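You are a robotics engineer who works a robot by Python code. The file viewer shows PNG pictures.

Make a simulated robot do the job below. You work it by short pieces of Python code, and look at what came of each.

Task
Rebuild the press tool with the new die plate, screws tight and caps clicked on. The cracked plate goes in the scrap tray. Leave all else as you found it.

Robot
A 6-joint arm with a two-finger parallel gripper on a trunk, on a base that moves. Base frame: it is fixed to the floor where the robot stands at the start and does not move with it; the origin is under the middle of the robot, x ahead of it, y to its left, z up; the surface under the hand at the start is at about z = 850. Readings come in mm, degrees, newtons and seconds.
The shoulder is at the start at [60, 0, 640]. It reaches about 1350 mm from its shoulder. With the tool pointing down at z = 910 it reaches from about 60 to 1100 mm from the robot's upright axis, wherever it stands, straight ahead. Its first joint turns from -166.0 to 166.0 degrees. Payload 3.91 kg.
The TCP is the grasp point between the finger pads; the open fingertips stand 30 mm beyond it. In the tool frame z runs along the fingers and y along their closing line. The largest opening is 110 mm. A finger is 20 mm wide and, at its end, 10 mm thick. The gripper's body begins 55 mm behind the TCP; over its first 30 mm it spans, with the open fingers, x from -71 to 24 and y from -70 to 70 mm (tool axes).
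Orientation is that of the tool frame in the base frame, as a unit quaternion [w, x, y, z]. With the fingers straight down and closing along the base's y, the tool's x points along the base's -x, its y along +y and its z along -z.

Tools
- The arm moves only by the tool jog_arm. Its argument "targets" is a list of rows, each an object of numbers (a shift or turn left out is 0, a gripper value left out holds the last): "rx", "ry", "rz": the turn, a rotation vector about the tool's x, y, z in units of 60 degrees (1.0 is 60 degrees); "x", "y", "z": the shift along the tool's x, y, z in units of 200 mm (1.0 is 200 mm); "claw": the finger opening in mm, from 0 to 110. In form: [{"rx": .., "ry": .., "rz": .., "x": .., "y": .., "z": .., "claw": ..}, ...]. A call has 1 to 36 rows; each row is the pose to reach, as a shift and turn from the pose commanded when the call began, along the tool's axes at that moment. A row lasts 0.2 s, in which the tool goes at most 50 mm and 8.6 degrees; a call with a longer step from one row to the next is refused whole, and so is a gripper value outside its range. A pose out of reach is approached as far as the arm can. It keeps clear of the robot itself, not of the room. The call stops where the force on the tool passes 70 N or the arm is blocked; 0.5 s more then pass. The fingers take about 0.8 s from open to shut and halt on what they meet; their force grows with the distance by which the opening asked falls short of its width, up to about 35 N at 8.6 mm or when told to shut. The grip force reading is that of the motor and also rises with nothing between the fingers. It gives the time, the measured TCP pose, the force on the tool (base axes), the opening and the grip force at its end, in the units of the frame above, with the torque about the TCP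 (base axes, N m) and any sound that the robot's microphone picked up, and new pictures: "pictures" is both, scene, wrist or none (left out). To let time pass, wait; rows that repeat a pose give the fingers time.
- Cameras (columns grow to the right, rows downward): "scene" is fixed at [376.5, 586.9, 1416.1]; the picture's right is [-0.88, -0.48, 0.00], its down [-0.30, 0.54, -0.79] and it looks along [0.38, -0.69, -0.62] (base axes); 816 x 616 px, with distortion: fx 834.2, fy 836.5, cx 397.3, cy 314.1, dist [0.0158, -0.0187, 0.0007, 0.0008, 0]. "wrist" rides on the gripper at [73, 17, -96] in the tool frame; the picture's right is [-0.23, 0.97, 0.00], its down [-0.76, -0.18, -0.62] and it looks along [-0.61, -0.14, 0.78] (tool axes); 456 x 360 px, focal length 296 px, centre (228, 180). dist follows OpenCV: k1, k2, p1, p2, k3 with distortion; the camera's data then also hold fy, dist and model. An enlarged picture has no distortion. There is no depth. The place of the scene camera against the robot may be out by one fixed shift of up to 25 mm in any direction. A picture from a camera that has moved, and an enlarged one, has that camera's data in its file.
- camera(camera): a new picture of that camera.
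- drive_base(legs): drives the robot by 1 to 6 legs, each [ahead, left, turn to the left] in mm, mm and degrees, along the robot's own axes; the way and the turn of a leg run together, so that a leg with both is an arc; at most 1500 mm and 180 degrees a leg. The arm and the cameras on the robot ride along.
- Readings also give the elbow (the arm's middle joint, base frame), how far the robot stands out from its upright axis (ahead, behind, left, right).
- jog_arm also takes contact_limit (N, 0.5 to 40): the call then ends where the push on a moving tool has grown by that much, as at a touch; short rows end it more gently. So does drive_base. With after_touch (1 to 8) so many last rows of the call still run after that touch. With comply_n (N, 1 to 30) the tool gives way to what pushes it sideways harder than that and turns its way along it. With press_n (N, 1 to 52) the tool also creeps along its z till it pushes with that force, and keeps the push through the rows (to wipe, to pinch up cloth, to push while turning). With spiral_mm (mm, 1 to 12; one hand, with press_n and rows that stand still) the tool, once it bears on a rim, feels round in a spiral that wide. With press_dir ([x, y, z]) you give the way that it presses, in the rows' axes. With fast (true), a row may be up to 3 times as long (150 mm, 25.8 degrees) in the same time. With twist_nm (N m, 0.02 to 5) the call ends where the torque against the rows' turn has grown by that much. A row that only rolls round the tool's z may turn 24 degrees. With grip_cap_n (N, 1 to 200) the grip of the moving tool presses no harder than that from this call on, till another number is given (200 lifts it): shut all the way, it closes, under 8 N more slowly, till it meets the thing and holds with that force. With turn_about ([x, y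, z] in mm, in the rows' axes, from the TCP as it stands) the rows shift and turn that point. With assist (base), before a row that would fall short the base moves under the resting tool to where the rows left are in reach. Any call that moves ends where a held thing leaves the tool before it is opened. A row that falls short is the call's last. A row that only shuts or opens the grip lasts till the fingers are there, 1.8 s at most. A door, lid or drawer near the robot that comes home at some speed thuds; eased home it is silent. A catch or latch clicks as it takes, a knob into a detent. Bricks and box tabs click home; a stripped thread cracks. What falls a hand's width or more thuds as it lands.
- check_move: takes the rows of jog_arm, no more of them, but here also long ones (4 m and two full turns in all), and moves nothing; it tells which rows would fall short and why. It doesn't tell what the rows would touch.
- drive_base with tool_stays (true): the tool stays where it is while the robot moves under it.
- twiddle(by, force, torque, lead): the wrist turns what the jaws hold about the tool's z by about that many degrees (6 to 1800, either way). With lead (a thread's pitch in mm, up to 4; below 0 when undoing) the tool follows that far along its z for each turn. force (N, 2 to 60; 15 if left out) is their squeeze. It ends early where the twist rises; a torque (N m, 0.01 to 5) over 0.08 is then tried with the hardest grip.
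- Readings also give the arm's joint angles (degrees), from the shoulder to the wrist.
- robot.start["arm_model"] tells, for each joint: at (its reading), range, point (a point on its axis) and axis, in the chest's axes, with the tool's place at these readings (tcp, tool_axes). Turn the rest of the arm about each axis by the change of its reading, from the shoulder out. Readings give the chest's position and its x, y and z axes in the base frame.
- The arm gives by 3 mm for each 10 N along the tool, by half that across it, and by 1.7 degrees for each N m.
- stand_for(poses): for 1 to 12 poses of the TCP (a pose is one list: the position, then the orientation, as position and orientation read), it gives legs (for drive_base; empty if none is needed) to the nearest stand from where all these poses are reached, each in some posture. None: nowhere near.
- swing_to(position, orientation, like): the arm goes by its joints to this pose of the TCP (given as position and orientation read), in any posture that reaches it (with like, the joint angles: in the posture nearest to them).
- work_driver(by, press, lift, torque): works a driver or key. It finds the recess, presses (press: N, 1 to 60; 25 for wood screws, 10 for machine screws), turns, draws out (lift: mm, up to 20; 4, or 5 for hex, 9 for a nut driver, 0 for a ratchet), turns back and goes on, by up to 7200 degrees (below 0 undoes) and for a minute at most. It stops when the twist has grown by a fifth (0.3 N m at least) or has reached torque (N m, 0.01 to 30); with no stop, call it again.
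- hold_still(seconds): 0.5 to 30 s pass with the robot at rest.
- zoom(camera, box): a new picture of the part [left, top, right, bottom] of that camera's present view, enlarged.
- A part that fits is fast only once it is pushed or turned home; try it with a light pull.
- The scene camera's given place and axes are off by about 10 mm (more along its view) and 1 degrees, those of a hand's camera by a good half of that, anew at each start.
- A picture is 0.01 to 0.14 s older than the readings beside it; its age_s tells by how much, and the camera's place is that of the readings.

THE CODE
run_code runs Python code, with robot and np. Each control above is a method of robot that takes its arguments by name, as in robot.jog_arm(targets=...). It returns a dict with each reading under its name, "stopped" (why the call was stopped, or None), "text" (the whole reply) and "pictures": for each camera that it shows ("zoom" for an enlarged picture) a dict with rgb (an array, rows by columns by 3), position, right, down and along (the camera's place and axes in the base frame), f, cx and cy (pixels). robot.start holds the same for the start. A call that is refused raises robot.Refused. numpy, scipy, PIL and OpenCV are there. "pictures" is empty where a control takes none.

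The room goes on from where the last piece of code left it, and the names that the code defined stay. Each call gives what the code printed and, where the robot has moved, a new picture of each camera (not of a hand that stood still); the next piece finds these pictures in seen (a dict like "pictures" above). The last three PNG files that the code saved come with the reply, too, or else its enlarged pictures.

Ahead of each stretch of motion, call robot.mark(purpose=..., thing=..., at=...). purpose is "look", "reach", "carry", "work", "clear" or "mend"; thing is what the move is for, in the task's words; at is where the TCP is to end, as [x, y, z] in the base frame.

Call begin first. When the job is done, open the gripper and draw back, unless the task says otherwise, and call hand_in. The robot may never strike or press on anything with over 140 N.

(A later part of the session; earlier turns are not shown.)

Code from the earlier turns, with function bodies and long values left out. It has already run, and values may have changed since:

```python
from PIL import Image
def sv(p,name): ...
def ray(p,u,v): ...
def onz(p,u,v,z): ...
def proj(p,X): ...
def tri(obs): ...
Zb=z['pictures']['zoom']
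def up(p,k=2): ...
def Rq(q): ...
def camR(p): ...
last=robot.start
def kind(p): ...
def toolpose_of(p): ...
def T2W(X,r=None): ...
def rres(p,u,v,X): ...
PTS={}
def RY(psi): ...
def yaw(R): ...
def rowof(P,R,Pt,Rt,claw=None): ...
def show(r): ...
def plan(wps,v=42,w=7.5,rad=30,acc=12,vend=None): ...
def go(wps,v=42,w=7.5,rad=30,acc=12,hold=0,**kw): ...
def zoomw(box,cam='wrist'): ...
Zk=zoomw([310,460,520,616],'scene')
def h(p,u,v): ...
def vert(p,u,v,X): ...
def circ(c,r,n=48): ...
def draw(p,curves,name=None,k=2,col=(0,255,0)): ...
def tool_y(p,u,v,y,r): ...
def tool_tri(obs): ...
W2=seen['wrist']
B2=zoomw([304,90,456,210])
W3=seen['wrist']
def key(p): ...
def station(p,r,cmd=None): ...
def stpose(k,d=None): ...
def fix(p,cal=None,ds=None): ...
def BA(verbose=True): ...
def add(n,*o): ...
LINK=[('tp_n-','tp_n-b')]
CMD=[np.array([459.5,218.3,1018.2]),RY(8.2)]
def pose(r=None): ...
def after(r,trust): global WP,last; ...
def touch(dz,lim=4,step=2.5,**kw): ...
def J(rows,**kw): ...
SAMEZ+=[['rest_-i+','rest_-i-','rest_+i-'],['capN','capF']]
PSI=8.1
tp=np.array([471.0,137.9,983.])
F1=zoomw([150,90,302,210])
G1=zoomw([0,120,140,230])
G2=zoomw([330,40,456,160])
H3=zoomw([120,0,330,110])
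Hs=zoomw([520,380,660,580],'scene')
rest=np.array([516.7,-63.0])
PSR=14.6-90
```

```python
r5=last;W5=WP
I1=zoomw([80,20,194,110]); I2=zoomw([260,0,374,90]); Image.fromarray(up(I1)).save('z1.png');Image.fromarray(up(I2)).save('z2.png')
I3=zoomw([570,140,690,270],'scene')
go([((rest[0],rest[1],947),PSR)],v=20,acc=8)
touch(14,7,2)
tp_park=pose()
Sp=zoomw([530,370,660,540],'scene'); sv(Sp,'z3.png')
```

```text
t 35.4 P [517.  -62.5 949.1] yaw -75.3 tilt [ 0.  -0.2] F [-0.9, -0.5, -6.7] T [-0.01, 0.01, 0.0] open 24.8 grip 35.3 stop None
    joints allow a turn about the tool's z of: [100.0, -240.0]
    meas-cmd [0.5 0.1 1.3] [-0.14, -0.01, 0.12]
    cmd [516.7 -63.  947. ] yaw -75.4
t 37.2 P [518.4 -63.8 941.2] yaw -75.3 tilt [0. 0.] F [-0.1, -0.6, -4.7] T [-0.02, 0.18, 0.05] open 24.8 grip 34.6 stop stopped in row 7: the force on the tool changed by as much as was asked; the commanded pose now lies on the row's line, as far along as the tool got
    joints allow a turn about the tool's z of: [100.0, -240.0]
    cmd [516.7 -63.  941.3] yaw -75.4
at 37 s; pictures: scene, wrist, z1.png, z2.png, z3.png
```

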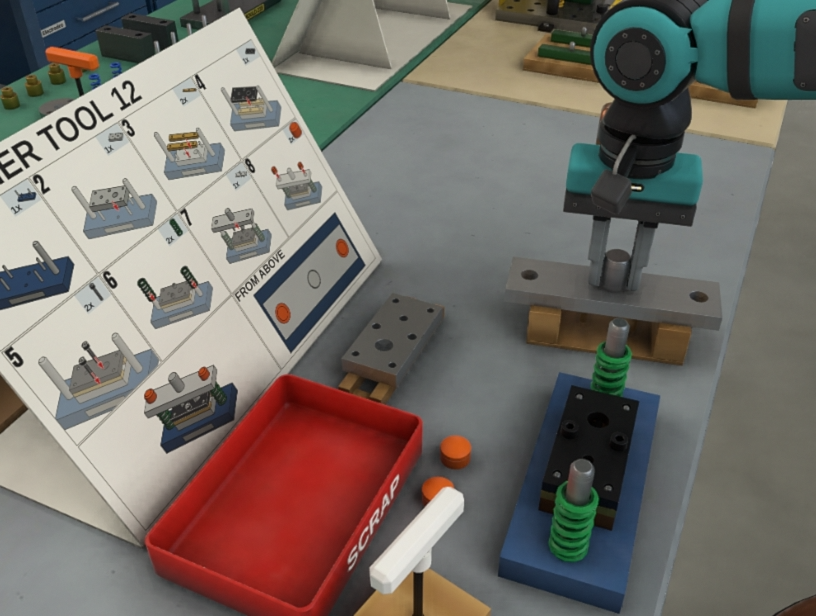

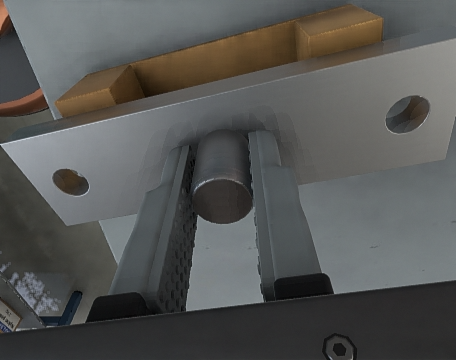

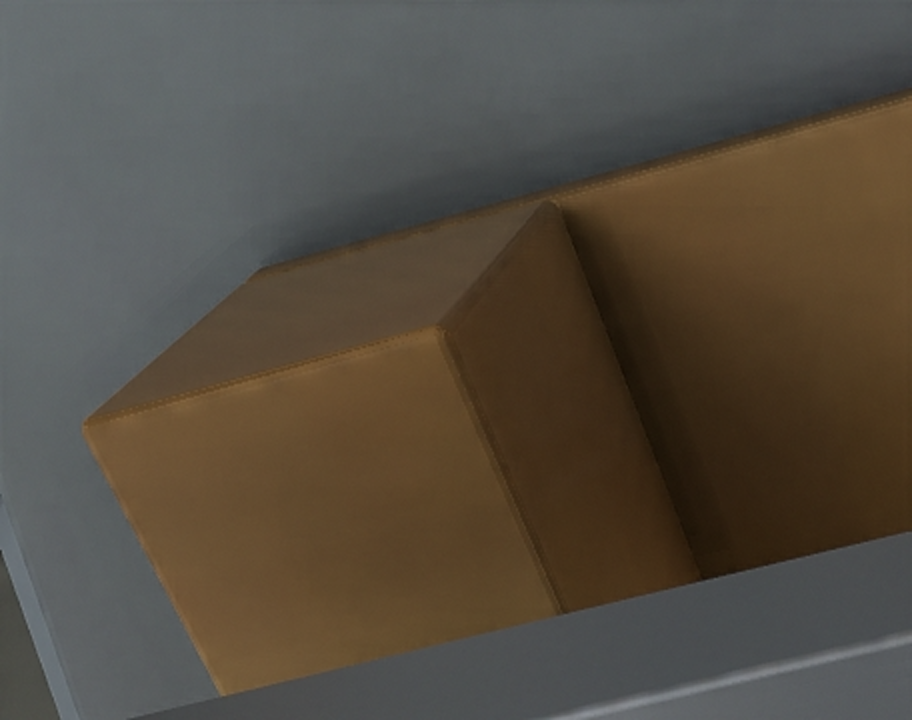

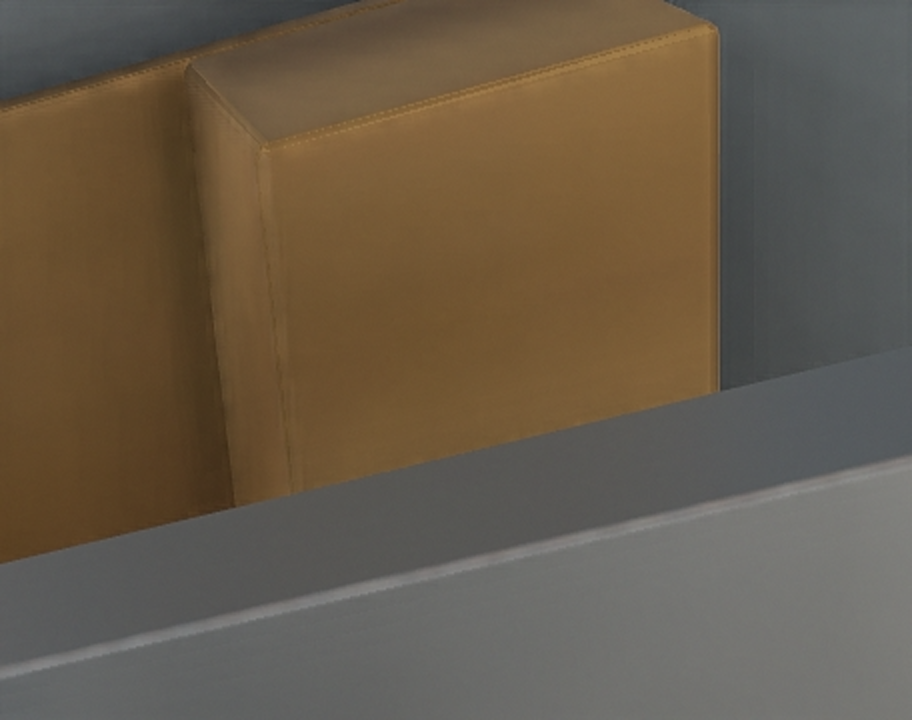

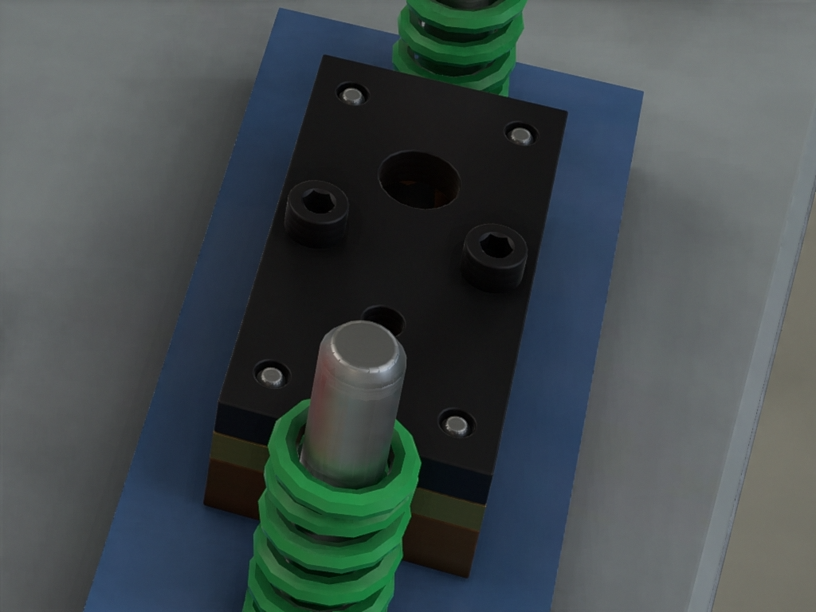

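```python
add('rest_-i+',h(I1,438,327)); add('rest_-o+',h(I1,84,422),(Zb,718,277)); add('rest_+i+',h(I2,265,149),(Zb,219,211)); add('rest_+o+',h(I2,719,27),(Zb,104,198))
SAMEZ[5]+=['rest_-o+','rest_+i+','rest_+o+']
add('str_f-',h(H3,69,293),(Sp,568,112)); add('str_n-',h(H3,814,101),(Sp,492,476)); add('pin_f-',h(H3,157,331),(Sp,521,135)); add('pin_n-',h(H3,740,186),(Sp,455,424)); add('scr-',h(H3,437,279),(Sp,497,244))
add('die_n-b',h(H3,770,59),(Sp,468,577)); add('die_f-b',h(H3,119,230))
add('postN',h(G2,725,538),(Sp,363,346)); 
SAMEZ+=[['str_f-','str_n-'],['pin_f-','pin_n-']]; LINK+=[('str_f-','die_f-b'),('str_n-','die_n-b')]
BA(False)
for k in PTS:
    if k.startswith(('rest','str','pin','scr','die','post','kh','kb','b_')): print(k,PTS[k])
q=fix(Sp)
zs=PTS['str_f-'][2]; zp=PTS['pin_f-'][2]
print('str',onz(q,323,55,zs),onz(q,217,403,zs),'pins',onz(q,351,94,zp),onz(q,271,375,zp),'scr+',onz(q,318,201,PTS['scr-'][2]))
print('holes',onz(q,419,180,zs),onz(q,382,322,zs))
print('layers',vert(Sp,486,504,PTS['str_n-']),vert(Sp,480,531,PTS['str_n-']))
print('postF',onz(fix(G1),385/2,518/2,PTS['postN'][2]))
print('key',vert(Zk,420,268,PTS['khole']),vert(Zk,420,438,PTS['khole']))
zk=vert(Zk,420,268,PTS['khole'])[2]
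print(onz(fix(Zk),548,118,zk),onz(fix(Zk),275,428,zk))
Image.fromarray(up(W2,2)).save('z1.png');Image.fromarray(up(W3,2)).save('z2.png')
```

```text
wrist [ 3.98 -8.34 11.33  0.54 -0.95  0.03] [0.44 0.36 0.49 0.11 0.14 0.1 ]
scene [-14.14  27.6    9.18  -0.31  -0.43   0.83] [1.3  1.33 1.28 0.11 0.1  0.11]
b_n+ [500.6 247.9 873.5]
b_f- [441.6  28.5 873.2]
die_n-b [436.1 188.5 873.4]
kb1 [487.  298.5 887.8]
khole [527.4 327.7 887.8]
b_n- [412.3 235.6 873.3]
kb2 [498.1 367.  887.8]
kb1b [487.3 298.5 849.4]
kb3b [555.7 287.2 849.4]
str_f- [451.2  80.2 906.5]
rest_-i+ [463.9 -40.9 890. ]
rest_-i- [ 481.7 -107.6  890.1]
rest_+i- [569.8 -85.  890.1]
die_f-b [451.2  80.1 873.4]
rest_-o+ [436.3 -48.4 890.1]
rest_+i+ [551.7 -17.6 890.1]
rest_+o+ [579.4 -10.1 890. ]
str_n- [436.1 188.6 906.4]
pin_f- [458.4  91.8 906.1]
pin_n- [446.4 179.  906.1]
scr- [452.2 135.6 915.2]
postN [459.9 217.6 961.5]
str [506.3  87.6 906.5] [491.1 196.5 906.5] pins [496.5  96.6 906.1] [483.9 184.  906.1] scr+ [489.9 141.  915.2]
holes [474.3 116.2 906.5] [468.3 159.8 906.5]
layers [435.9 188.6 897.5] [435.8 188.6 889. ]
postF [482.   58.7 961.5]
key [526.6 327.3 982.2] [526.6 327.3 938.5]
[521.9 291.9 982.2] [532.2 362.3 982.2]
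at 37 s; pictures: z1.png, z2.png
```

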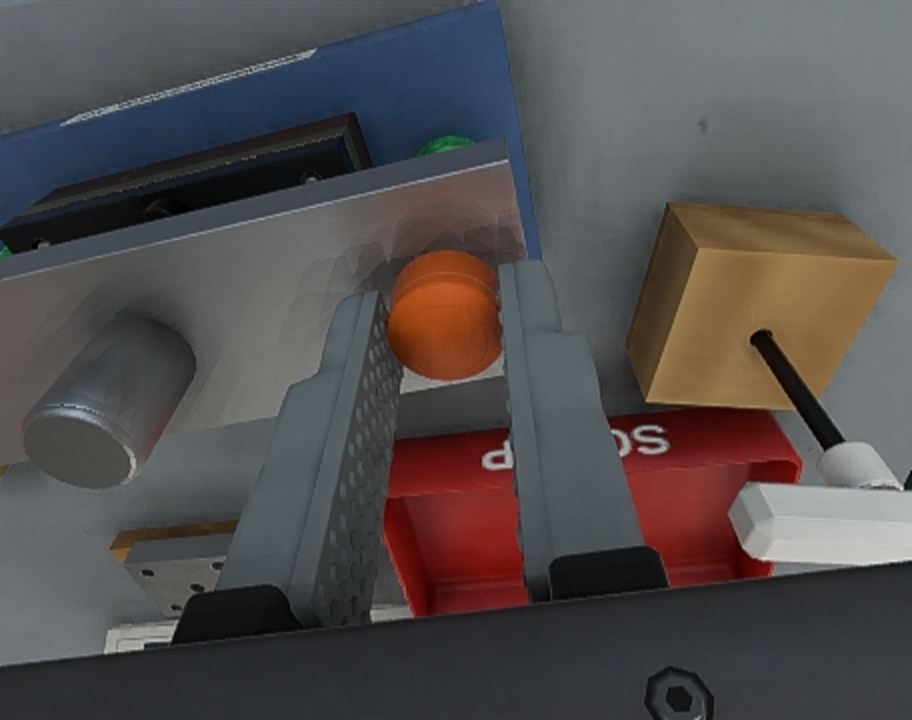

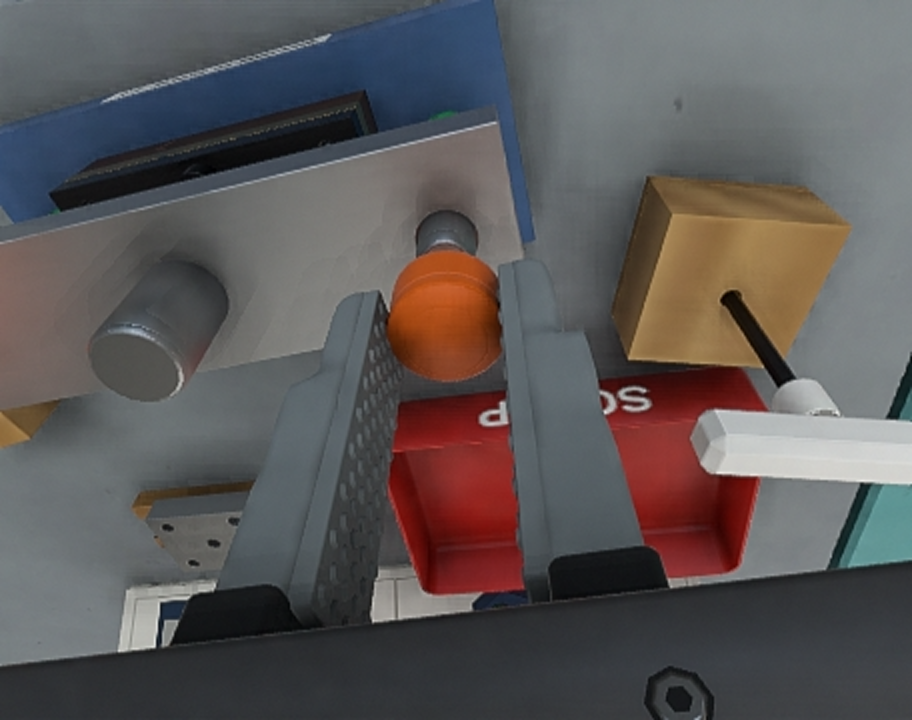

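```python
robot.mark(purpose='clear',thing='top plate',at=[516.7,-63,1030])
J([dict(z=1.5/200),dict(z=1.5/200,claw=44),dict(z=1.5/200,claw=44)])
tp_park=pose()
PSK=-98.3
robot.mark(purpose='reach',thing='hex key',at=[527,327.4,975])
go([((516.7,-63,1045),PSR),((527,327.4,1055),PSK,40),((527,327.4,1025),PSK)],rad=45)
r6=last;W6=WP
K1=zoomw([130,20,340,230]); Image.fromarray(up(K1)).save('z1.png')
```

```text
t 38.1 P [516.5 -62.6 940.5] yaw -75.3 tilt [-0.1  0.1] F [0.0, 0.9, 0.6] T [0.02, 0.05, -0.01] open 43.7 grip 0.1 stop None
    mean force: [-0.44, -0.13, 0.45] | joints allow a turn about the tool's z of: [100.0, -240.0]
    meas-cmd [-0.4  0.   0.3] [0.11, 0.12, 0.1]
    cmd [516.6 -63.  939.9] yaw -75.4
t 41.8 P [ 527.8  329.7 1023.5] yaw -98.4 tilt [-0.2  0. ] F [-0.6, 0.4, -0.6] T [0.03, -0.01, -0.02] open 39.5 grip 0.2 stop None
    joints allow a turn about the tool's z of: [30.0, -300.0]
    meas-cmd [ 0.8  1.3 -0.9] [0.04, 0.18, -0.09]
    cmd [ 527.3  327.8 1024.7] yaw -98.3
at 42 s; pictures: scene, wrist, z1.png
```

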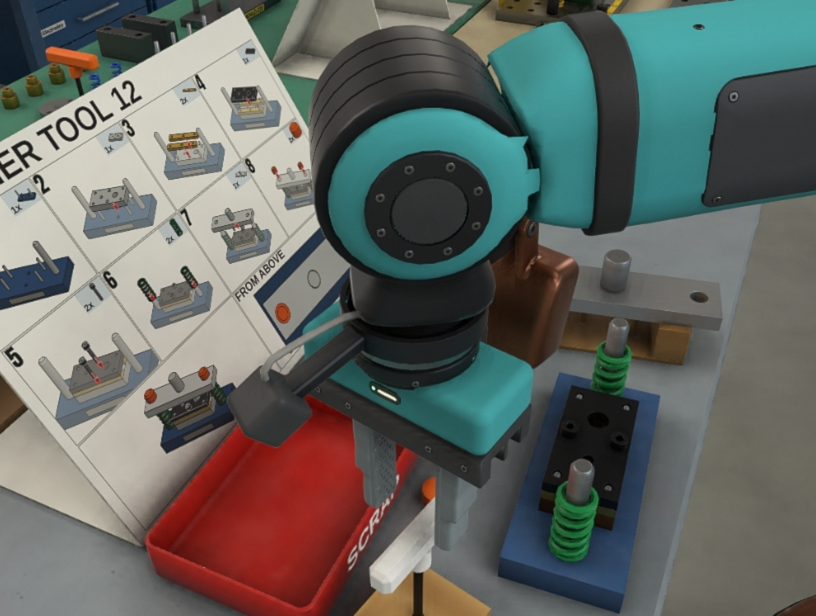

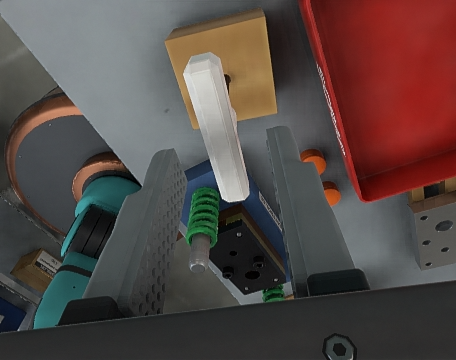

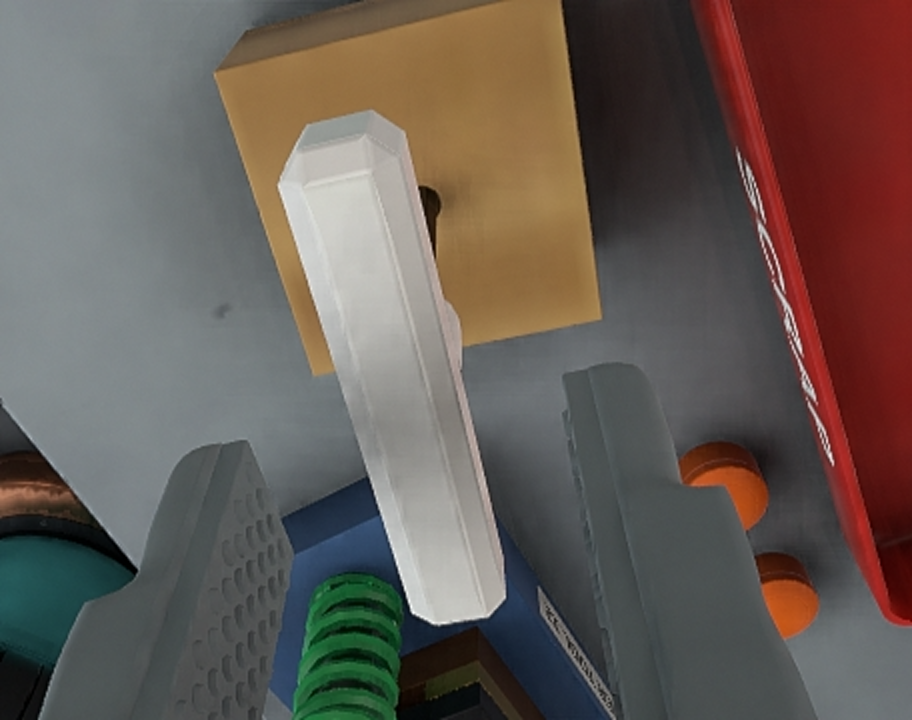

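```python
add('kb2',h(K1,215,73)); add('kb1',h(K1,314,377)); add('kb3',h(K1,602,319),h(B2,114,665)); add('kb3b'); 
K2=zoomw([170,170,330,305]); Image.fromarray(up(K2)).save('z2.png')
BA(False)
a=tri([(fix(K1),371/2,174/2),(fix(Zk),249,420)]); b=tri([(fix(K1),303/2,184/2),(fix(Zk),292,450)]); print(a,b)
zk=(a[0][2]+b[0][2])/2
kc=np.array([*PTS['khole'][:2],zk]); print(kc,(PTS['kb2']+PTS['kb3'])/2)
def rect(c,ang,L,Wd):
    d=np.array([np.cos(np.radians(ang)),np.sin(np.radians(ang)),0]); n=np.array([-d[1],d[0],0]); c=np.array(c,float)
    return np.array([c+d*L/2*i+n*Wd/2*j for i,j in ((1,1),(1,-1),(-1,-1),(-1,1),(1,1))])
cur=[rect(kc,81.7,72,9),rect(kc-[0,0,4],81.7,72,16),np.array([kc,kc-[0,0,95]])]
draw(K1,cur,'z1.png'); draw(Zk,cur,'z3.png',1)
```

```text
wrist [ 3.82 -8.06 10.88  0.67 -0.86 -0.08] [0.43 0.34 0.45 0.11 0.12 0.09]
scene [-12.97  27.27   9.56  -0.35  -0.49   0.68] [1.21 1.32 1.1  0.1  0.1  0.1 ]
(array([535.3, 362.2, 982.1]), [array([ 0. , -0.4]), array([ 0.5, -0.4])]) (array([527.2, 364.1, 982.6]), [array([-0. ,  0.3]), array([-0.4,  0.3])])
[525.9 327.4 982.3] [525.6 327.1 888.9]
at 42 s; pictures: z2.png, z1.png, z3.png
```

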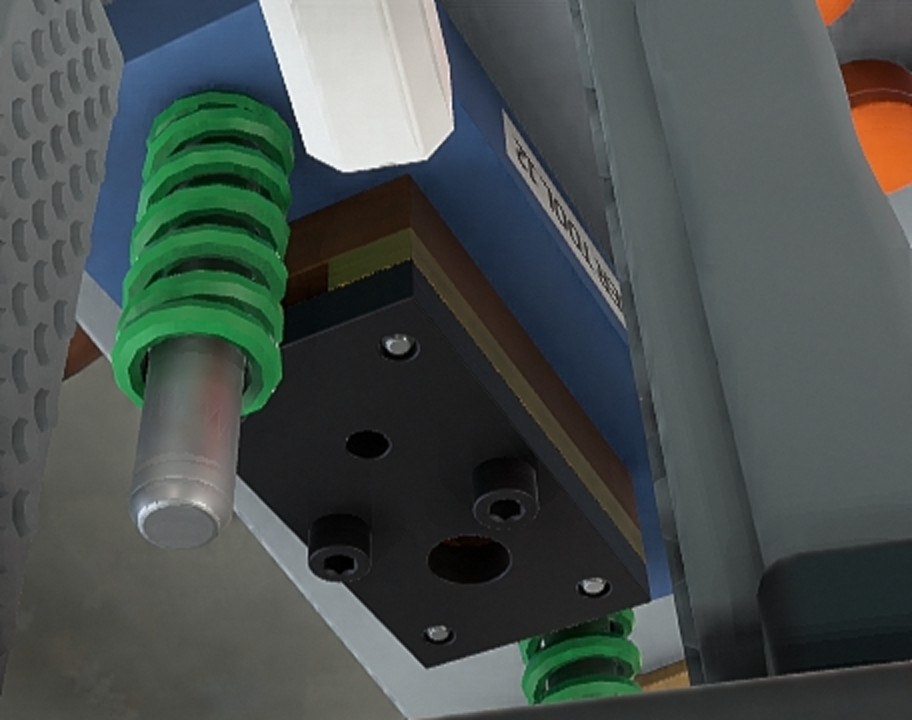

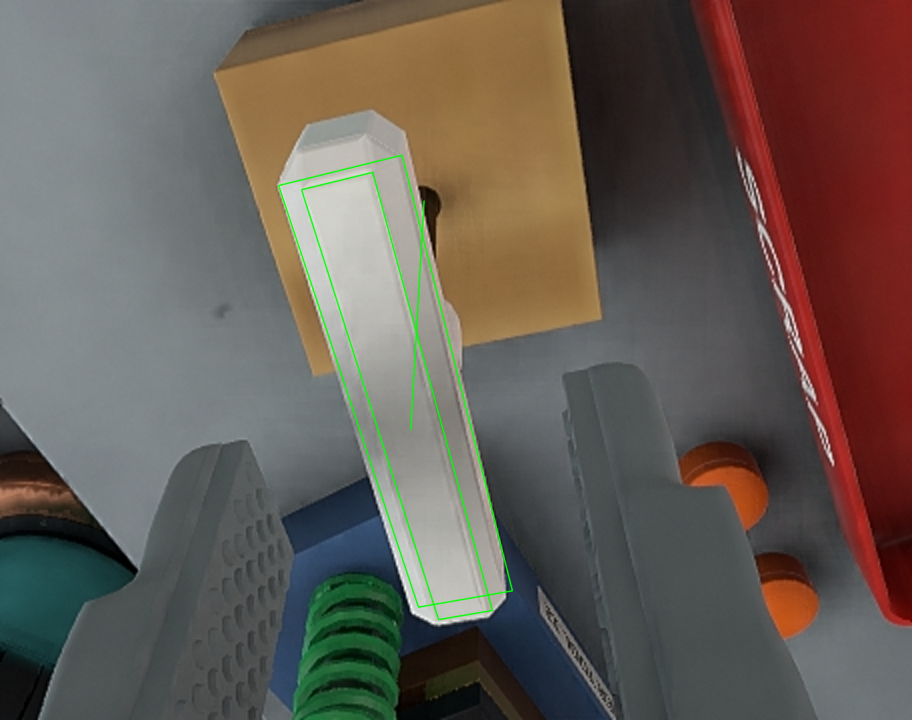

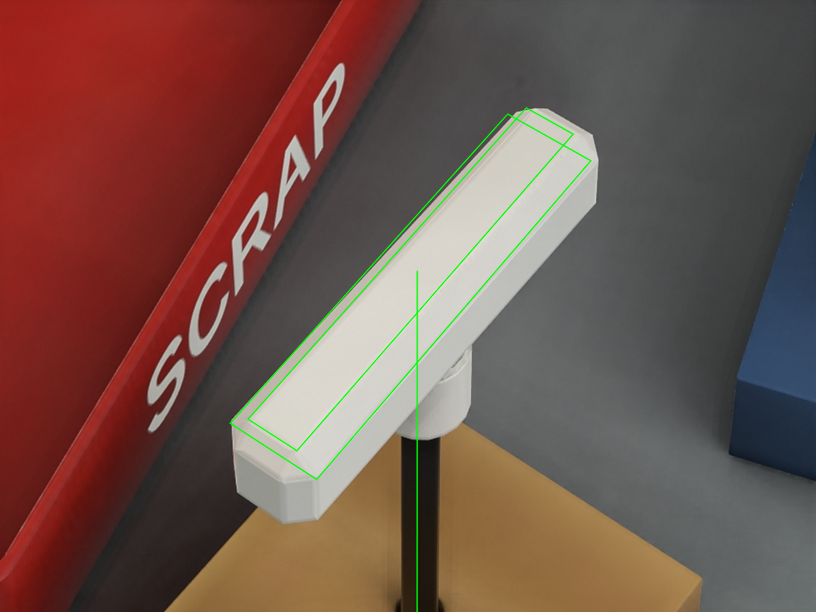

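```python
add('str_f-',h(K2,427,667)); add('str_f+',h(K2,650,602),(Sp,323,55)); add('str_n+',h(K2,413,296),(Sp,217,403)); add('pin_f-',h(K2,438,634)); add('pin_f+',h(K2,593,586),(Sp,351,94)); add('pin_n+',h(K2,398,346),(Sp,271,375))
add('scr-',h(K2,339,564)); add('scr+',h(K2,505,509),(Sp,318,201)); add('postN',h(K2,178,526)); add('die_n+b',h(K2,409,176),(Sp,204,505))
SAMEZ[7]+=['str_f+','str_n+']; SAMEZ[8]+=['pin_f+','pin_n+']; SAMEZ.append(['scr-','scr+']); SAMEZ[1].append('die_n+b'); LINK.append(('str_n+','die_n+b'))
BA(False)
for k in PTS:
    if k.startswith(('str','pin','scr','die','post','kh')): print(k,PTS[k])
print(stpose(key(W6))[0],CMD[0]); CMD[0]=0.6*stpose(key(W6))[0]+0.4*CMD[0]
kc=(PTS['khole']+(PTS['kb2']+PTS['kb3'])/2)/2; print(kc)
PSK=-99.2
kg=np.array([kc[0],kc[1],975.])
go([(kg+[0,0,20],PSK,34),(kg,PSK,34)],v=16,acc=7)
J([dict(claw=0)],grip_cap_n=200)
key_home=pose(); L1=zoomw([130,60,340,270]); Image.fromarray(up(L1)).save('z1.png')
```

```text
wrist [ 3.79 -8.04 10.81  0.68 -0.84 -0.11] [0.39 0.29 0.45 0.08 0.11 0.09]
scene [-12.71  27.1    9.6   -0.36  -0.5    0.66] [1.1  1.15 1.07 0.09 0.09 0.08]
die_n-b [435.3 188.3 874.5]
khole [525.9 327.4 888.6]
str_f- [450.7  80.3 907.4]
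die_f-b [450.7  80.2 874.5]
str_n- [435.3 188.4 907.4]
pin_f- [457.8  92.  907.3]
pin_n- [445.6 179.  907.2]
scr- [451.6 135.5 915.9]
postN [459.  217.5 962.6]
str_f+ [505.6  87.9 907.4]
str_n+ [490.1 196.2 907.3]
pin_f+ [495.6  97.2 907.3]
pin_n+ [483.  184.3 907.3]
scr+ [489.2 141.  915.9]
die_n+b [490.1 196.1 874.5]
[ 528.   328.1 1024.4] [ 527.3  327.8 1024.7]
[525.8 327.3 888.6]
t 43.2 P [525.3 327.2 974.3] yaw -99.2 tilt [-0.1  0.1] F [0.1, 0.2, 0.2] T [0.01, -0.02, 0.02] open 33.9 grip 0.0 stop None
    joints allow a turn about the tool's z of: [30.0, -300.0]
    meas-cmd [-1.1 -0.2 -0.5] [0.15, 0.01, 0.02]
    cmd [525.5 327.2 974.8] yaw -99.2
t 43.7 P [525.9 327.7 975.2] yaw -99.2 tilt [-0.1  0.1] F [0.0, 0.2, 1.2] T [0.03, 0.0, -0.02] open 15.6 grip 35.3 stop None
    mean force: [0.08, 0.43, 0.08] | joints allow a turn about the tool's z of: [30.0, -300.0]
    meas-cmd [-0.3  0.4 -0.2] [0.08, -0.01, -0.01]
    cmd [525.4 327.4 974.8] yaw -99.2
at 44 s; pictures: scene, wrist, z1.png
```

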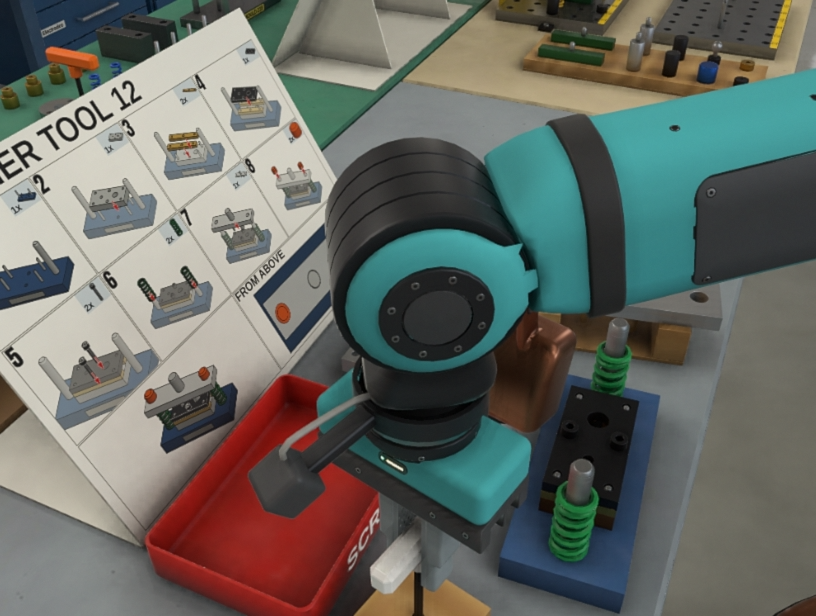

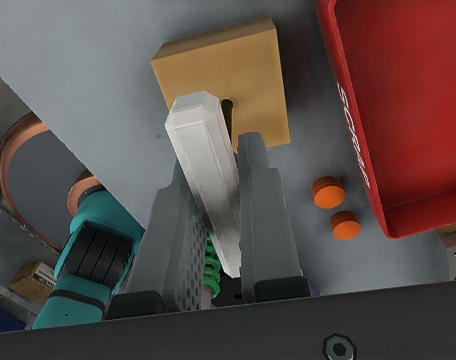

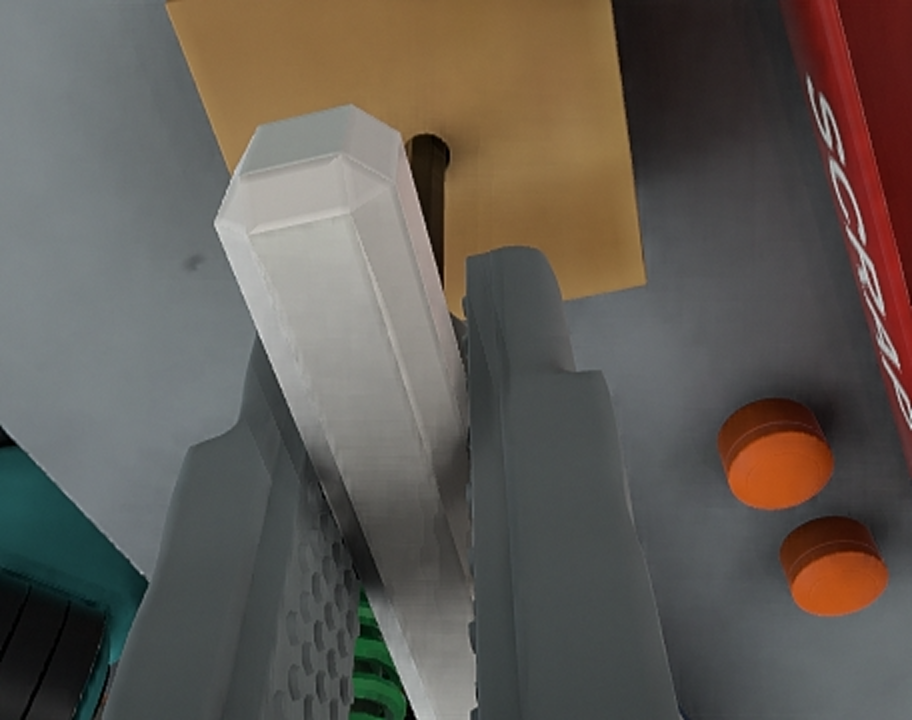

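```python
s1=PTS['scr+'].copy(); s2=PTS['scr-'].copy()
robot.mark(purpose='carry',thing='hex key',at=[s1[0],s1[1],1045])
P=pose()[0]
go([(P+[0,0,50],PSK,None,16),(P+[0,0,100],PSK),((s1[0]+12,s1[1]+50,1075),-40),((s1[0],s1[1],1058),-22)],rad=25,v=34)
r7=last;W7=WP
M1=zoomw([180,55,256,115]); Image.fromarray(up(M1)).save('z1.png')
M2=zoomw([525,350,645,470],'scene'); sv(M2,'z2.png')
```

```text
t 47.8 P [ 489.1  140.7 1058.1] yaw -22.0 tilt [ 0.1 -0. ] F [-0.1, 0.2, 0.6] T [0.01, -0.01, 0.02] open 15.6 grip 35.7 stop None
    joints allow a turn about the tool's z of: [130.0, -210.0]
    meas-cmd [-0.2 -1.1  0.4] [-0.05, -0.12, -0.03]
    cmd [ 489.1  140.7 1058.1] yaw -22.0
at 48 s; pictures: scene, wrist, z1.png, z2.png
```

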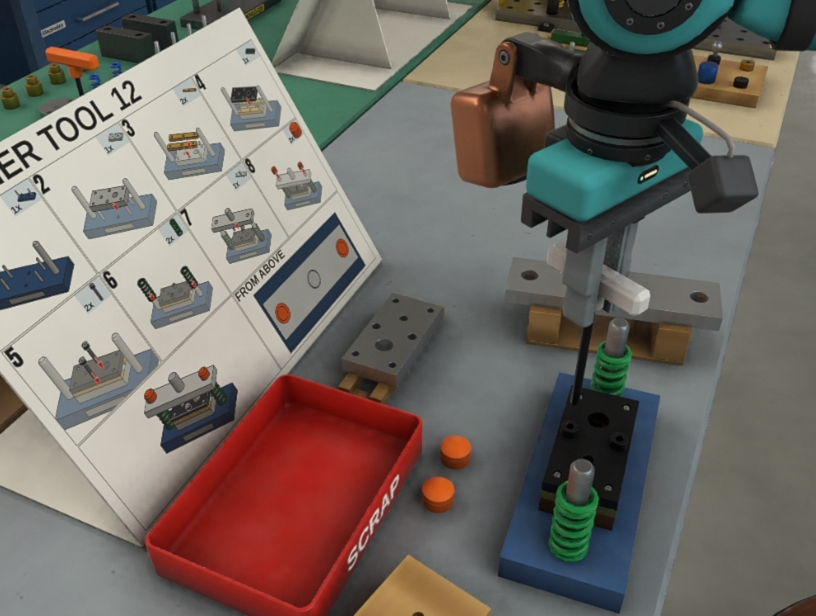

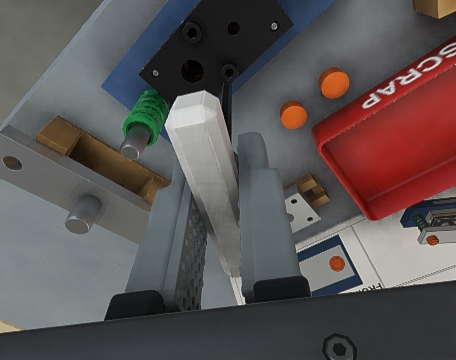

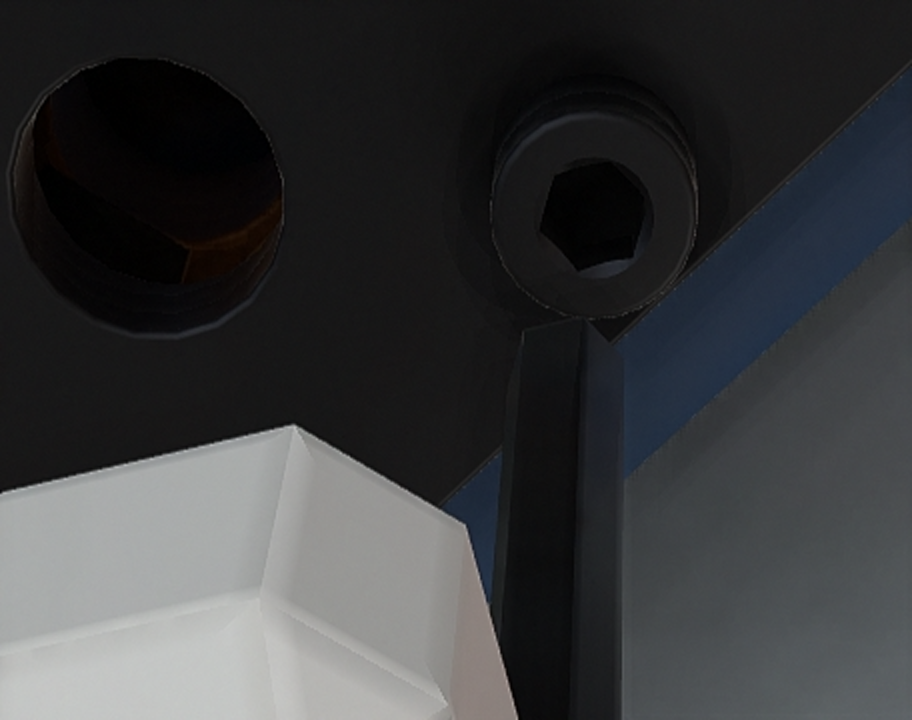

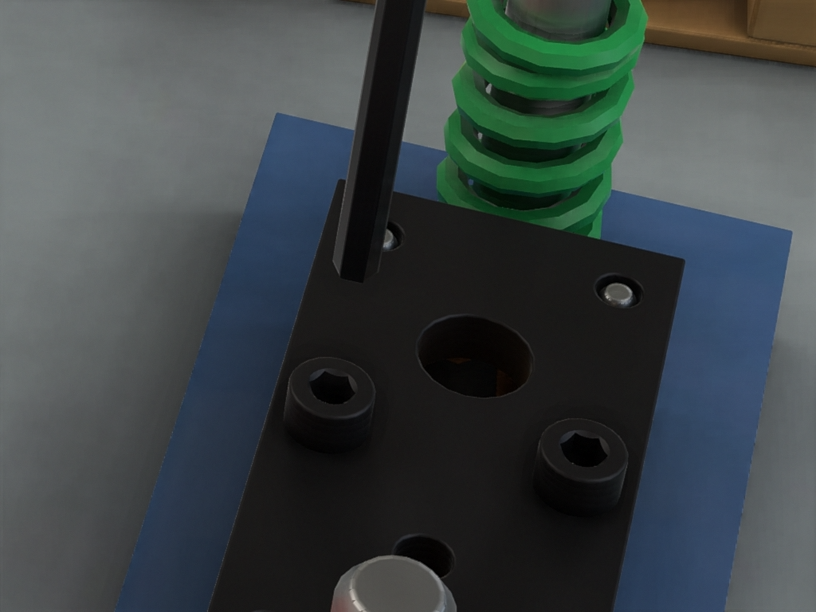

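```python
tip,e=tri([(fix(M1),563/2,370/2),(fix(M2),356,266)]); so,e2=tri([(fix(M1),595/2,215/2),(fix(M2),332,386)])
print(tip,e,so,e2)
P,R=stpose(key(W7)); TIP=R.T@(tip-P); print('tip in tool',TIP)
for u,v in ((524,332),(585,319),(624,357)):
    X=onz(fix(M1),u/2,v/2,tip[2])-tip; print('key vertex',X,np.degrees(np.arctan2(X[1],X[0]))%60)
for u,v in ((556,174),(614,161),(653,203),(634,259),(578,270),(539,230)):
    X=onz(fix(M1),u/2,v/2,so[2])-so; print('socket vertex',X,np.degrees(np.arctan2(X[1],X[0]))%60)
M3=zoomw([155,5,231,65]); Image.fromarray(np.clip(up(M3)*2.5,0,255).astype(np.uint8)).save('z1.png')
```

```text
[488.4 141.1 941.9] [array([0. , 0.1]), array([0.1, 0. ])] [488.6 143.  918.2] [array([0.2, 0.3]), array([0.2, 0.1])]
tip in tool [  0.9   0.2 116.2]
key vertex [-3.  -0.5  0. ] 9.730332981421412
key vertex [-1.7  2.7  0. ] 1.5132990386462524
key vertex [1.4 3.3 0. ] 7.070858187321093
socket vertex [-3.5 -0.5  0. ] 8.366358256713909
socket vertex [-2.   2.8  0. ] 5.538394607314686
socket vertex [1.4 3.3 0. ] 6.824447250567289
socket vertex [3.6 0.4 0. ] 6.635962634974665
socket vertex [ 2.1 -2.8  0. ] 6.791763544695812
socket vertex [-1.3 -3.4  0. ] 8.887763651981928
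at 48 s; pictures: z1.png
```

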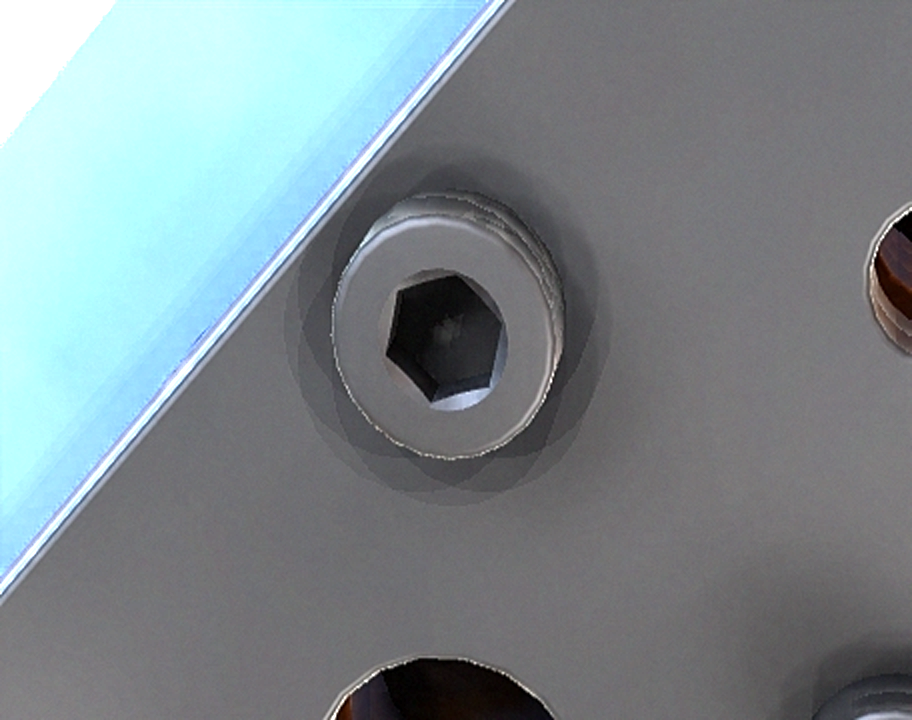

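```python
add('scr+',h(M1,595,215),(M2,332,386)); add('scr-',h(M3,447,338),(M2,584,448)); add('tip',h(M1,563,370),(M2,356,266))
BA(False)
P,R=stpose(key(W7)); TIP=R.T@(PTS['tip']-P); print(P,'tip in tool',TIP,PTS['tip'],PTS['scr+'],PTS['scr-'])
d=PTS['scr+']+[0,0,5]-PTS['tip']; print(d)
CMD[0]=0.7*P+0.3*CMD[0]
robot.mark(purpose='work',thing='first screw',at=list(CMD[0]+d))
go([(CMD[0]+d,None)],v=12,acc=6)
N1=zoomw([190,55,266,115]); Image.fromarray(np.clip(up(N1)*2.0,0,255).astype(np.uint8)).save('z1.png')
N2=zoomw([540,390,610,460],'scene'); Image.fromarray(np.clip(N2['rgb']*2.0,0,255).astype(np.uint8)).save('z2.png')
```

```text
wrist [ 3.86 -8.06 10.91  0.67 -0.87 -0.12] [0.38 0.29 0.45 0.08 0.11 0.09]
scene [-12.75  27.44   9.82  -0.34  -0.5    0.67] [1.1  1.14 1.06 0.09 0.09 0.08]
[ 488.9  139.5 1058.4] tip in tool [  0.1  -0.1 118.4] [488.9 139.4 940. ] [489.1 141.2 915.9] [451.7 135.8 916. ]
[  0.2   1.8 -19. ]
t 48.8 P [ 490.3  142.5 1039.2] yaw -22.0 tilt [ 0.1 -0. ] F [-0.1, 0.3, -0.7] T [-0.02, -0.02, 0.04] open 15.6 grip 35.7 stop None
    joints allow a turn about the tool's z of: [130.0, -210.0]
    meas-cmd [0.4 0.3 0.4] [-0.03, -0.02, -0.09]
    cmd [ 489.4  141.8 1039.4] yaw -22.0
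at 49 s; pictures: scene, wrist, z1.png, z2.png
```

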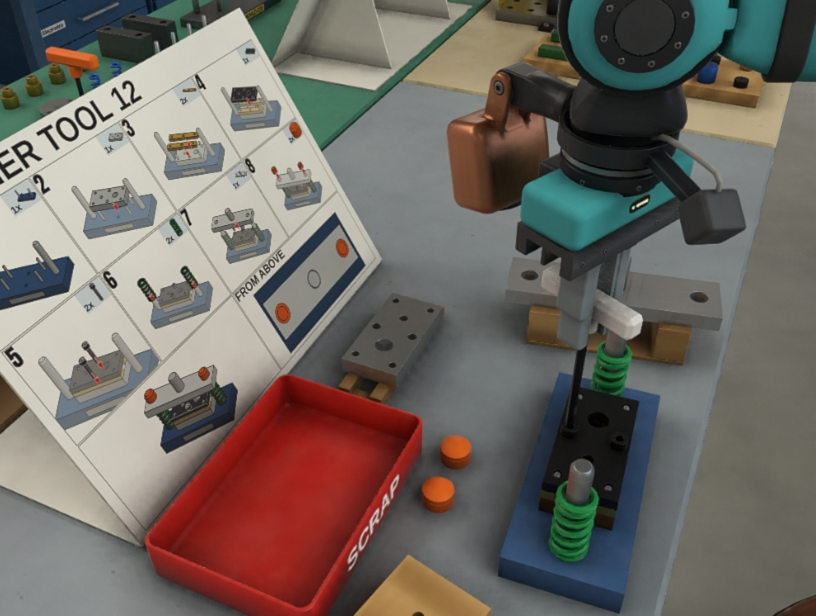

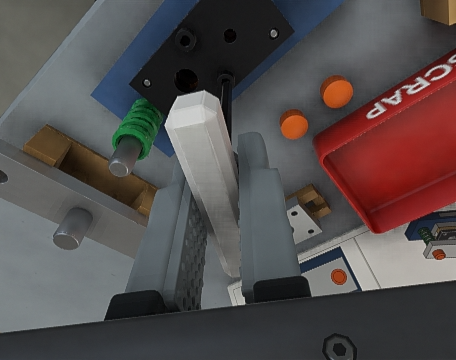

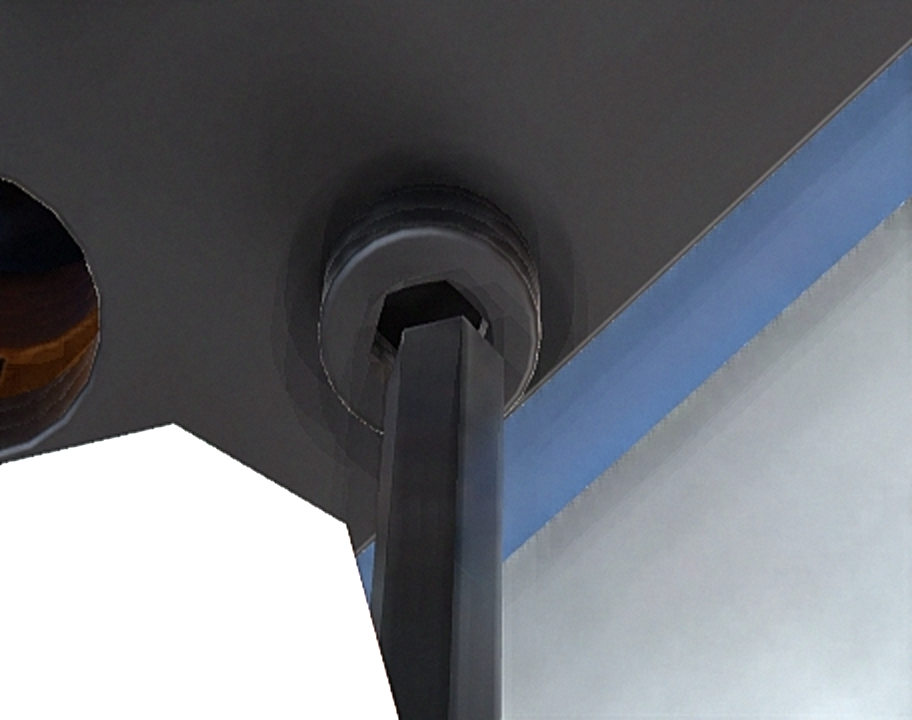

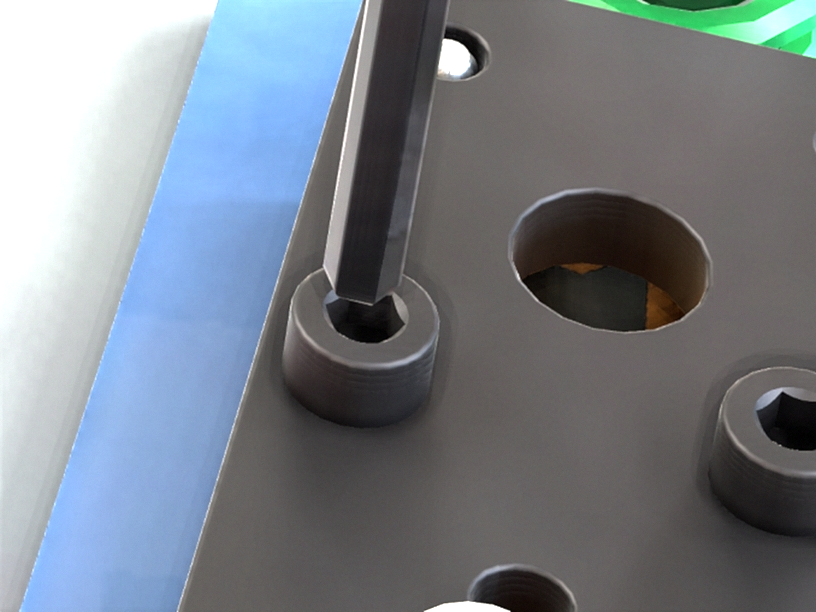

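```python
def WD(**kw):
    r=robot.work_driver(**kw); show(r); after(r,False); print('   cmd',CMD[0],yaw(CMD[1])); return r
def bright(p,name,g=2.0,k=2): Image.fromarray(np.clip(up(p,k)*g,0,255).astype(np.uint8)).save(name)
r=WD(by=-1080,press=10,lift=5)
bright(zoomw([190,55,266,115]),'z1.png'); N2=zoomw([540,390,610,460],'scene'); bright(N2,'z2.png',2,1)
```

```text
t 105.5 P [ 489.5  141.1 1038.9] yaw 156.3 tilt [-0.3  0.3] F [0.5, 0.1, -0.6] T [-0.03, -0.03, 0.0] open 15.6 grip 35.1 stop None
    turned: -331.0
   cmd [ 489.4  140.7 1038.8] 156.35223458628528
at 105 s; pictures: scene, wrist, z1.png, z2.png
```

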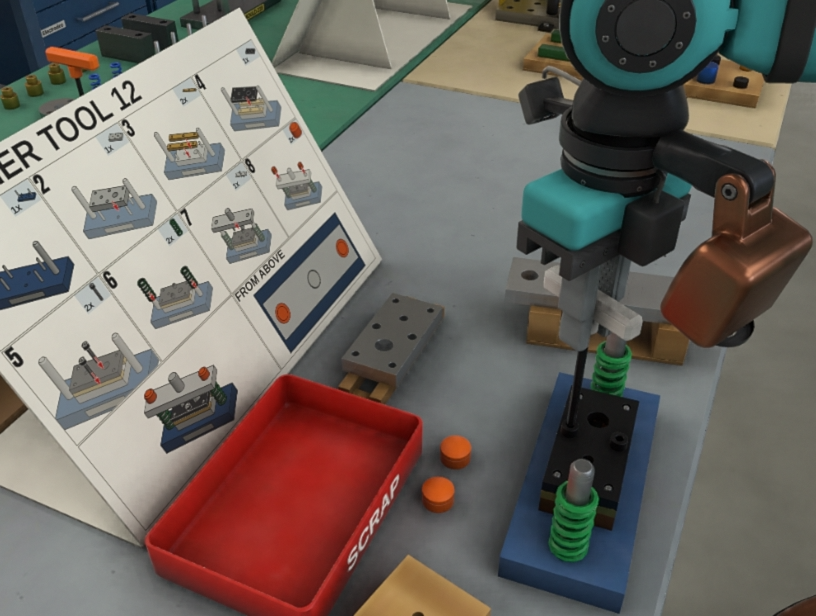

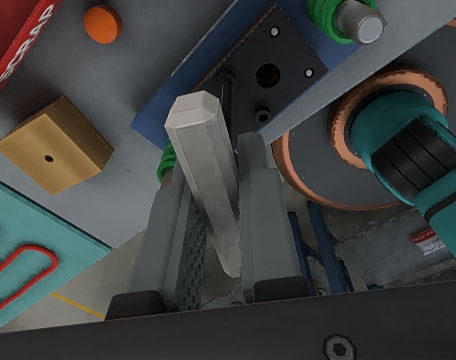

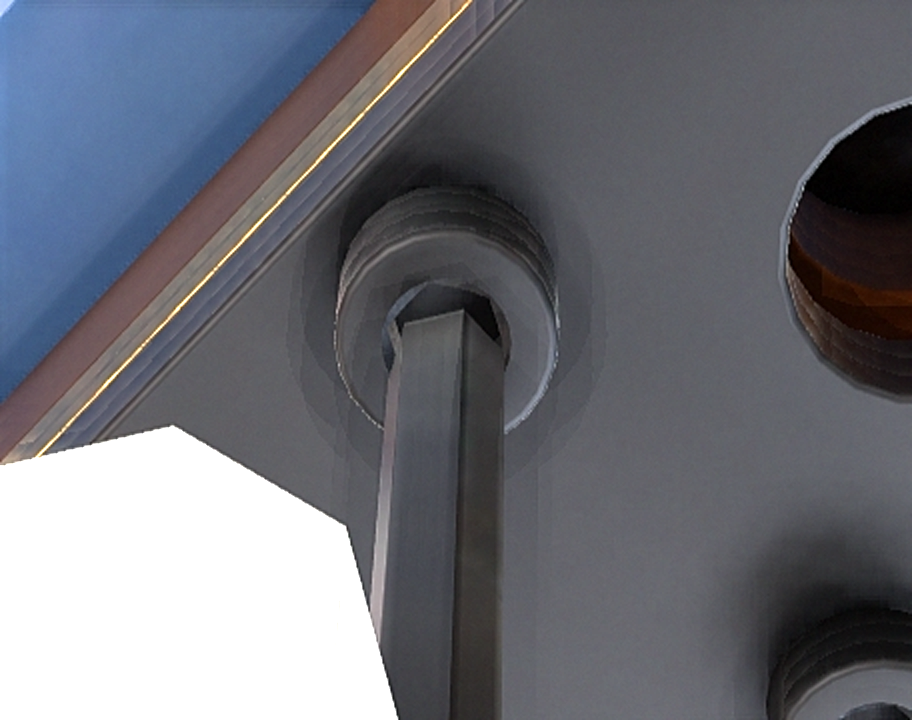

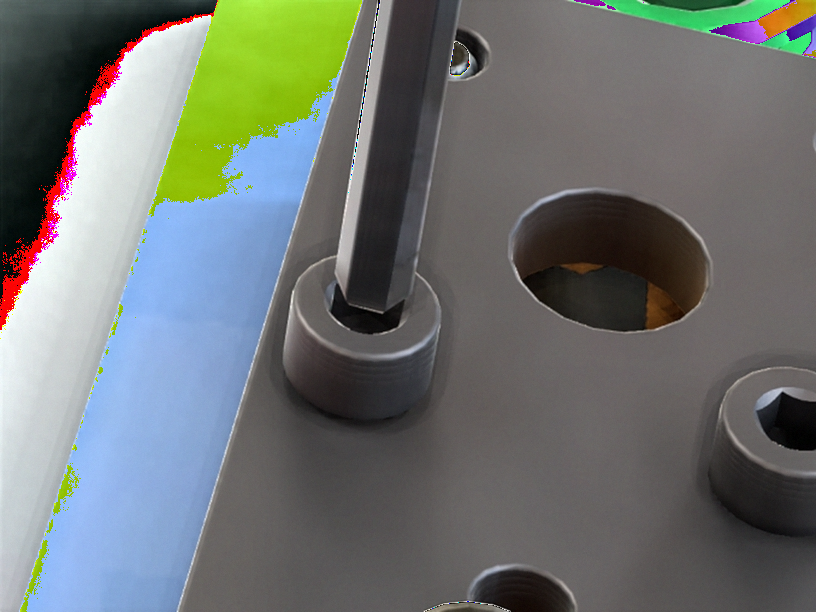

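```python
def bright(p,name,g=2.0,k=2): Image.fromarray(np.clip(up(p,k).astype(float)*g,0,255).astype(np.uint8)).save(name)
r8=last; Zh2=zoomw([480,40,816,380],'scene'); sv(Zh2,'z3.png')
c=onz(fix(M3),444/2,338/2,915)
for u,v in ((401,290),(456,276),(500,324),(488,387),(432,400),(387,352)):
    X=onz(fix(M3),u/2,v/2,915)-c; print('socket vertex',X,np.degrees(np.arctan2(X[1],X[0]))%60)
s2=PTS['scr-'].copy()
def tcp_for_tip(X,psi): return np.array(X)-RY(psi)@TIP
t2=tcp_for_tip(s2+[0,0,4.5],98)
robot.mark(purpose='work',thing='second screw',at=list(t2))
P=pose()[0]
go([(P+[-6,-1,7],146),(t2+[5,1,7],106),(t2,98)],v=14,w=7.5,acc=6,rad=8)
O1=zoomw([190,55,266,115]); bright(O1,'z1.png'); O2=zoomw([585,400,655,470],'scene'); bright(O2,'z2.png',2,1)
```

```text
socket vertex [-3.4 -0.4  0. ] 6.679585654763088
socket vertex [-2.1  2.7  0. ] 8.421770037636065
socket vertex [1.3 3.1 0. ] 7.222927656427473
socket vertex [3.5 0.4 0. ] 6.752958038143894
socket vertex [ 2.2 -2.7  0. ] 8.421770037635916
socket vertex [-1.4 -3.2  0. ] 7.011807895604903
t 107.9 P [ 450.6  138.1 1038.7] yaw 97.7 tilt [-0.1 -0.2] F [-0.3, 0.3, 0.1] T [0.01, -0.01, 0.02] open 15.6 grip 34.9 stop None
    joints allow a turn about the tool's z of: [250.0, -90.0]
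    meas-cmd [-1.5  1.2 -0.7] [-0.28, 0.14, -0.34]
    cmd [ 451.1  136.2 1038.7] yaw 97.9
at 108 s; pictures: scene, wrist, z3.png, z1.png, z2.png
```

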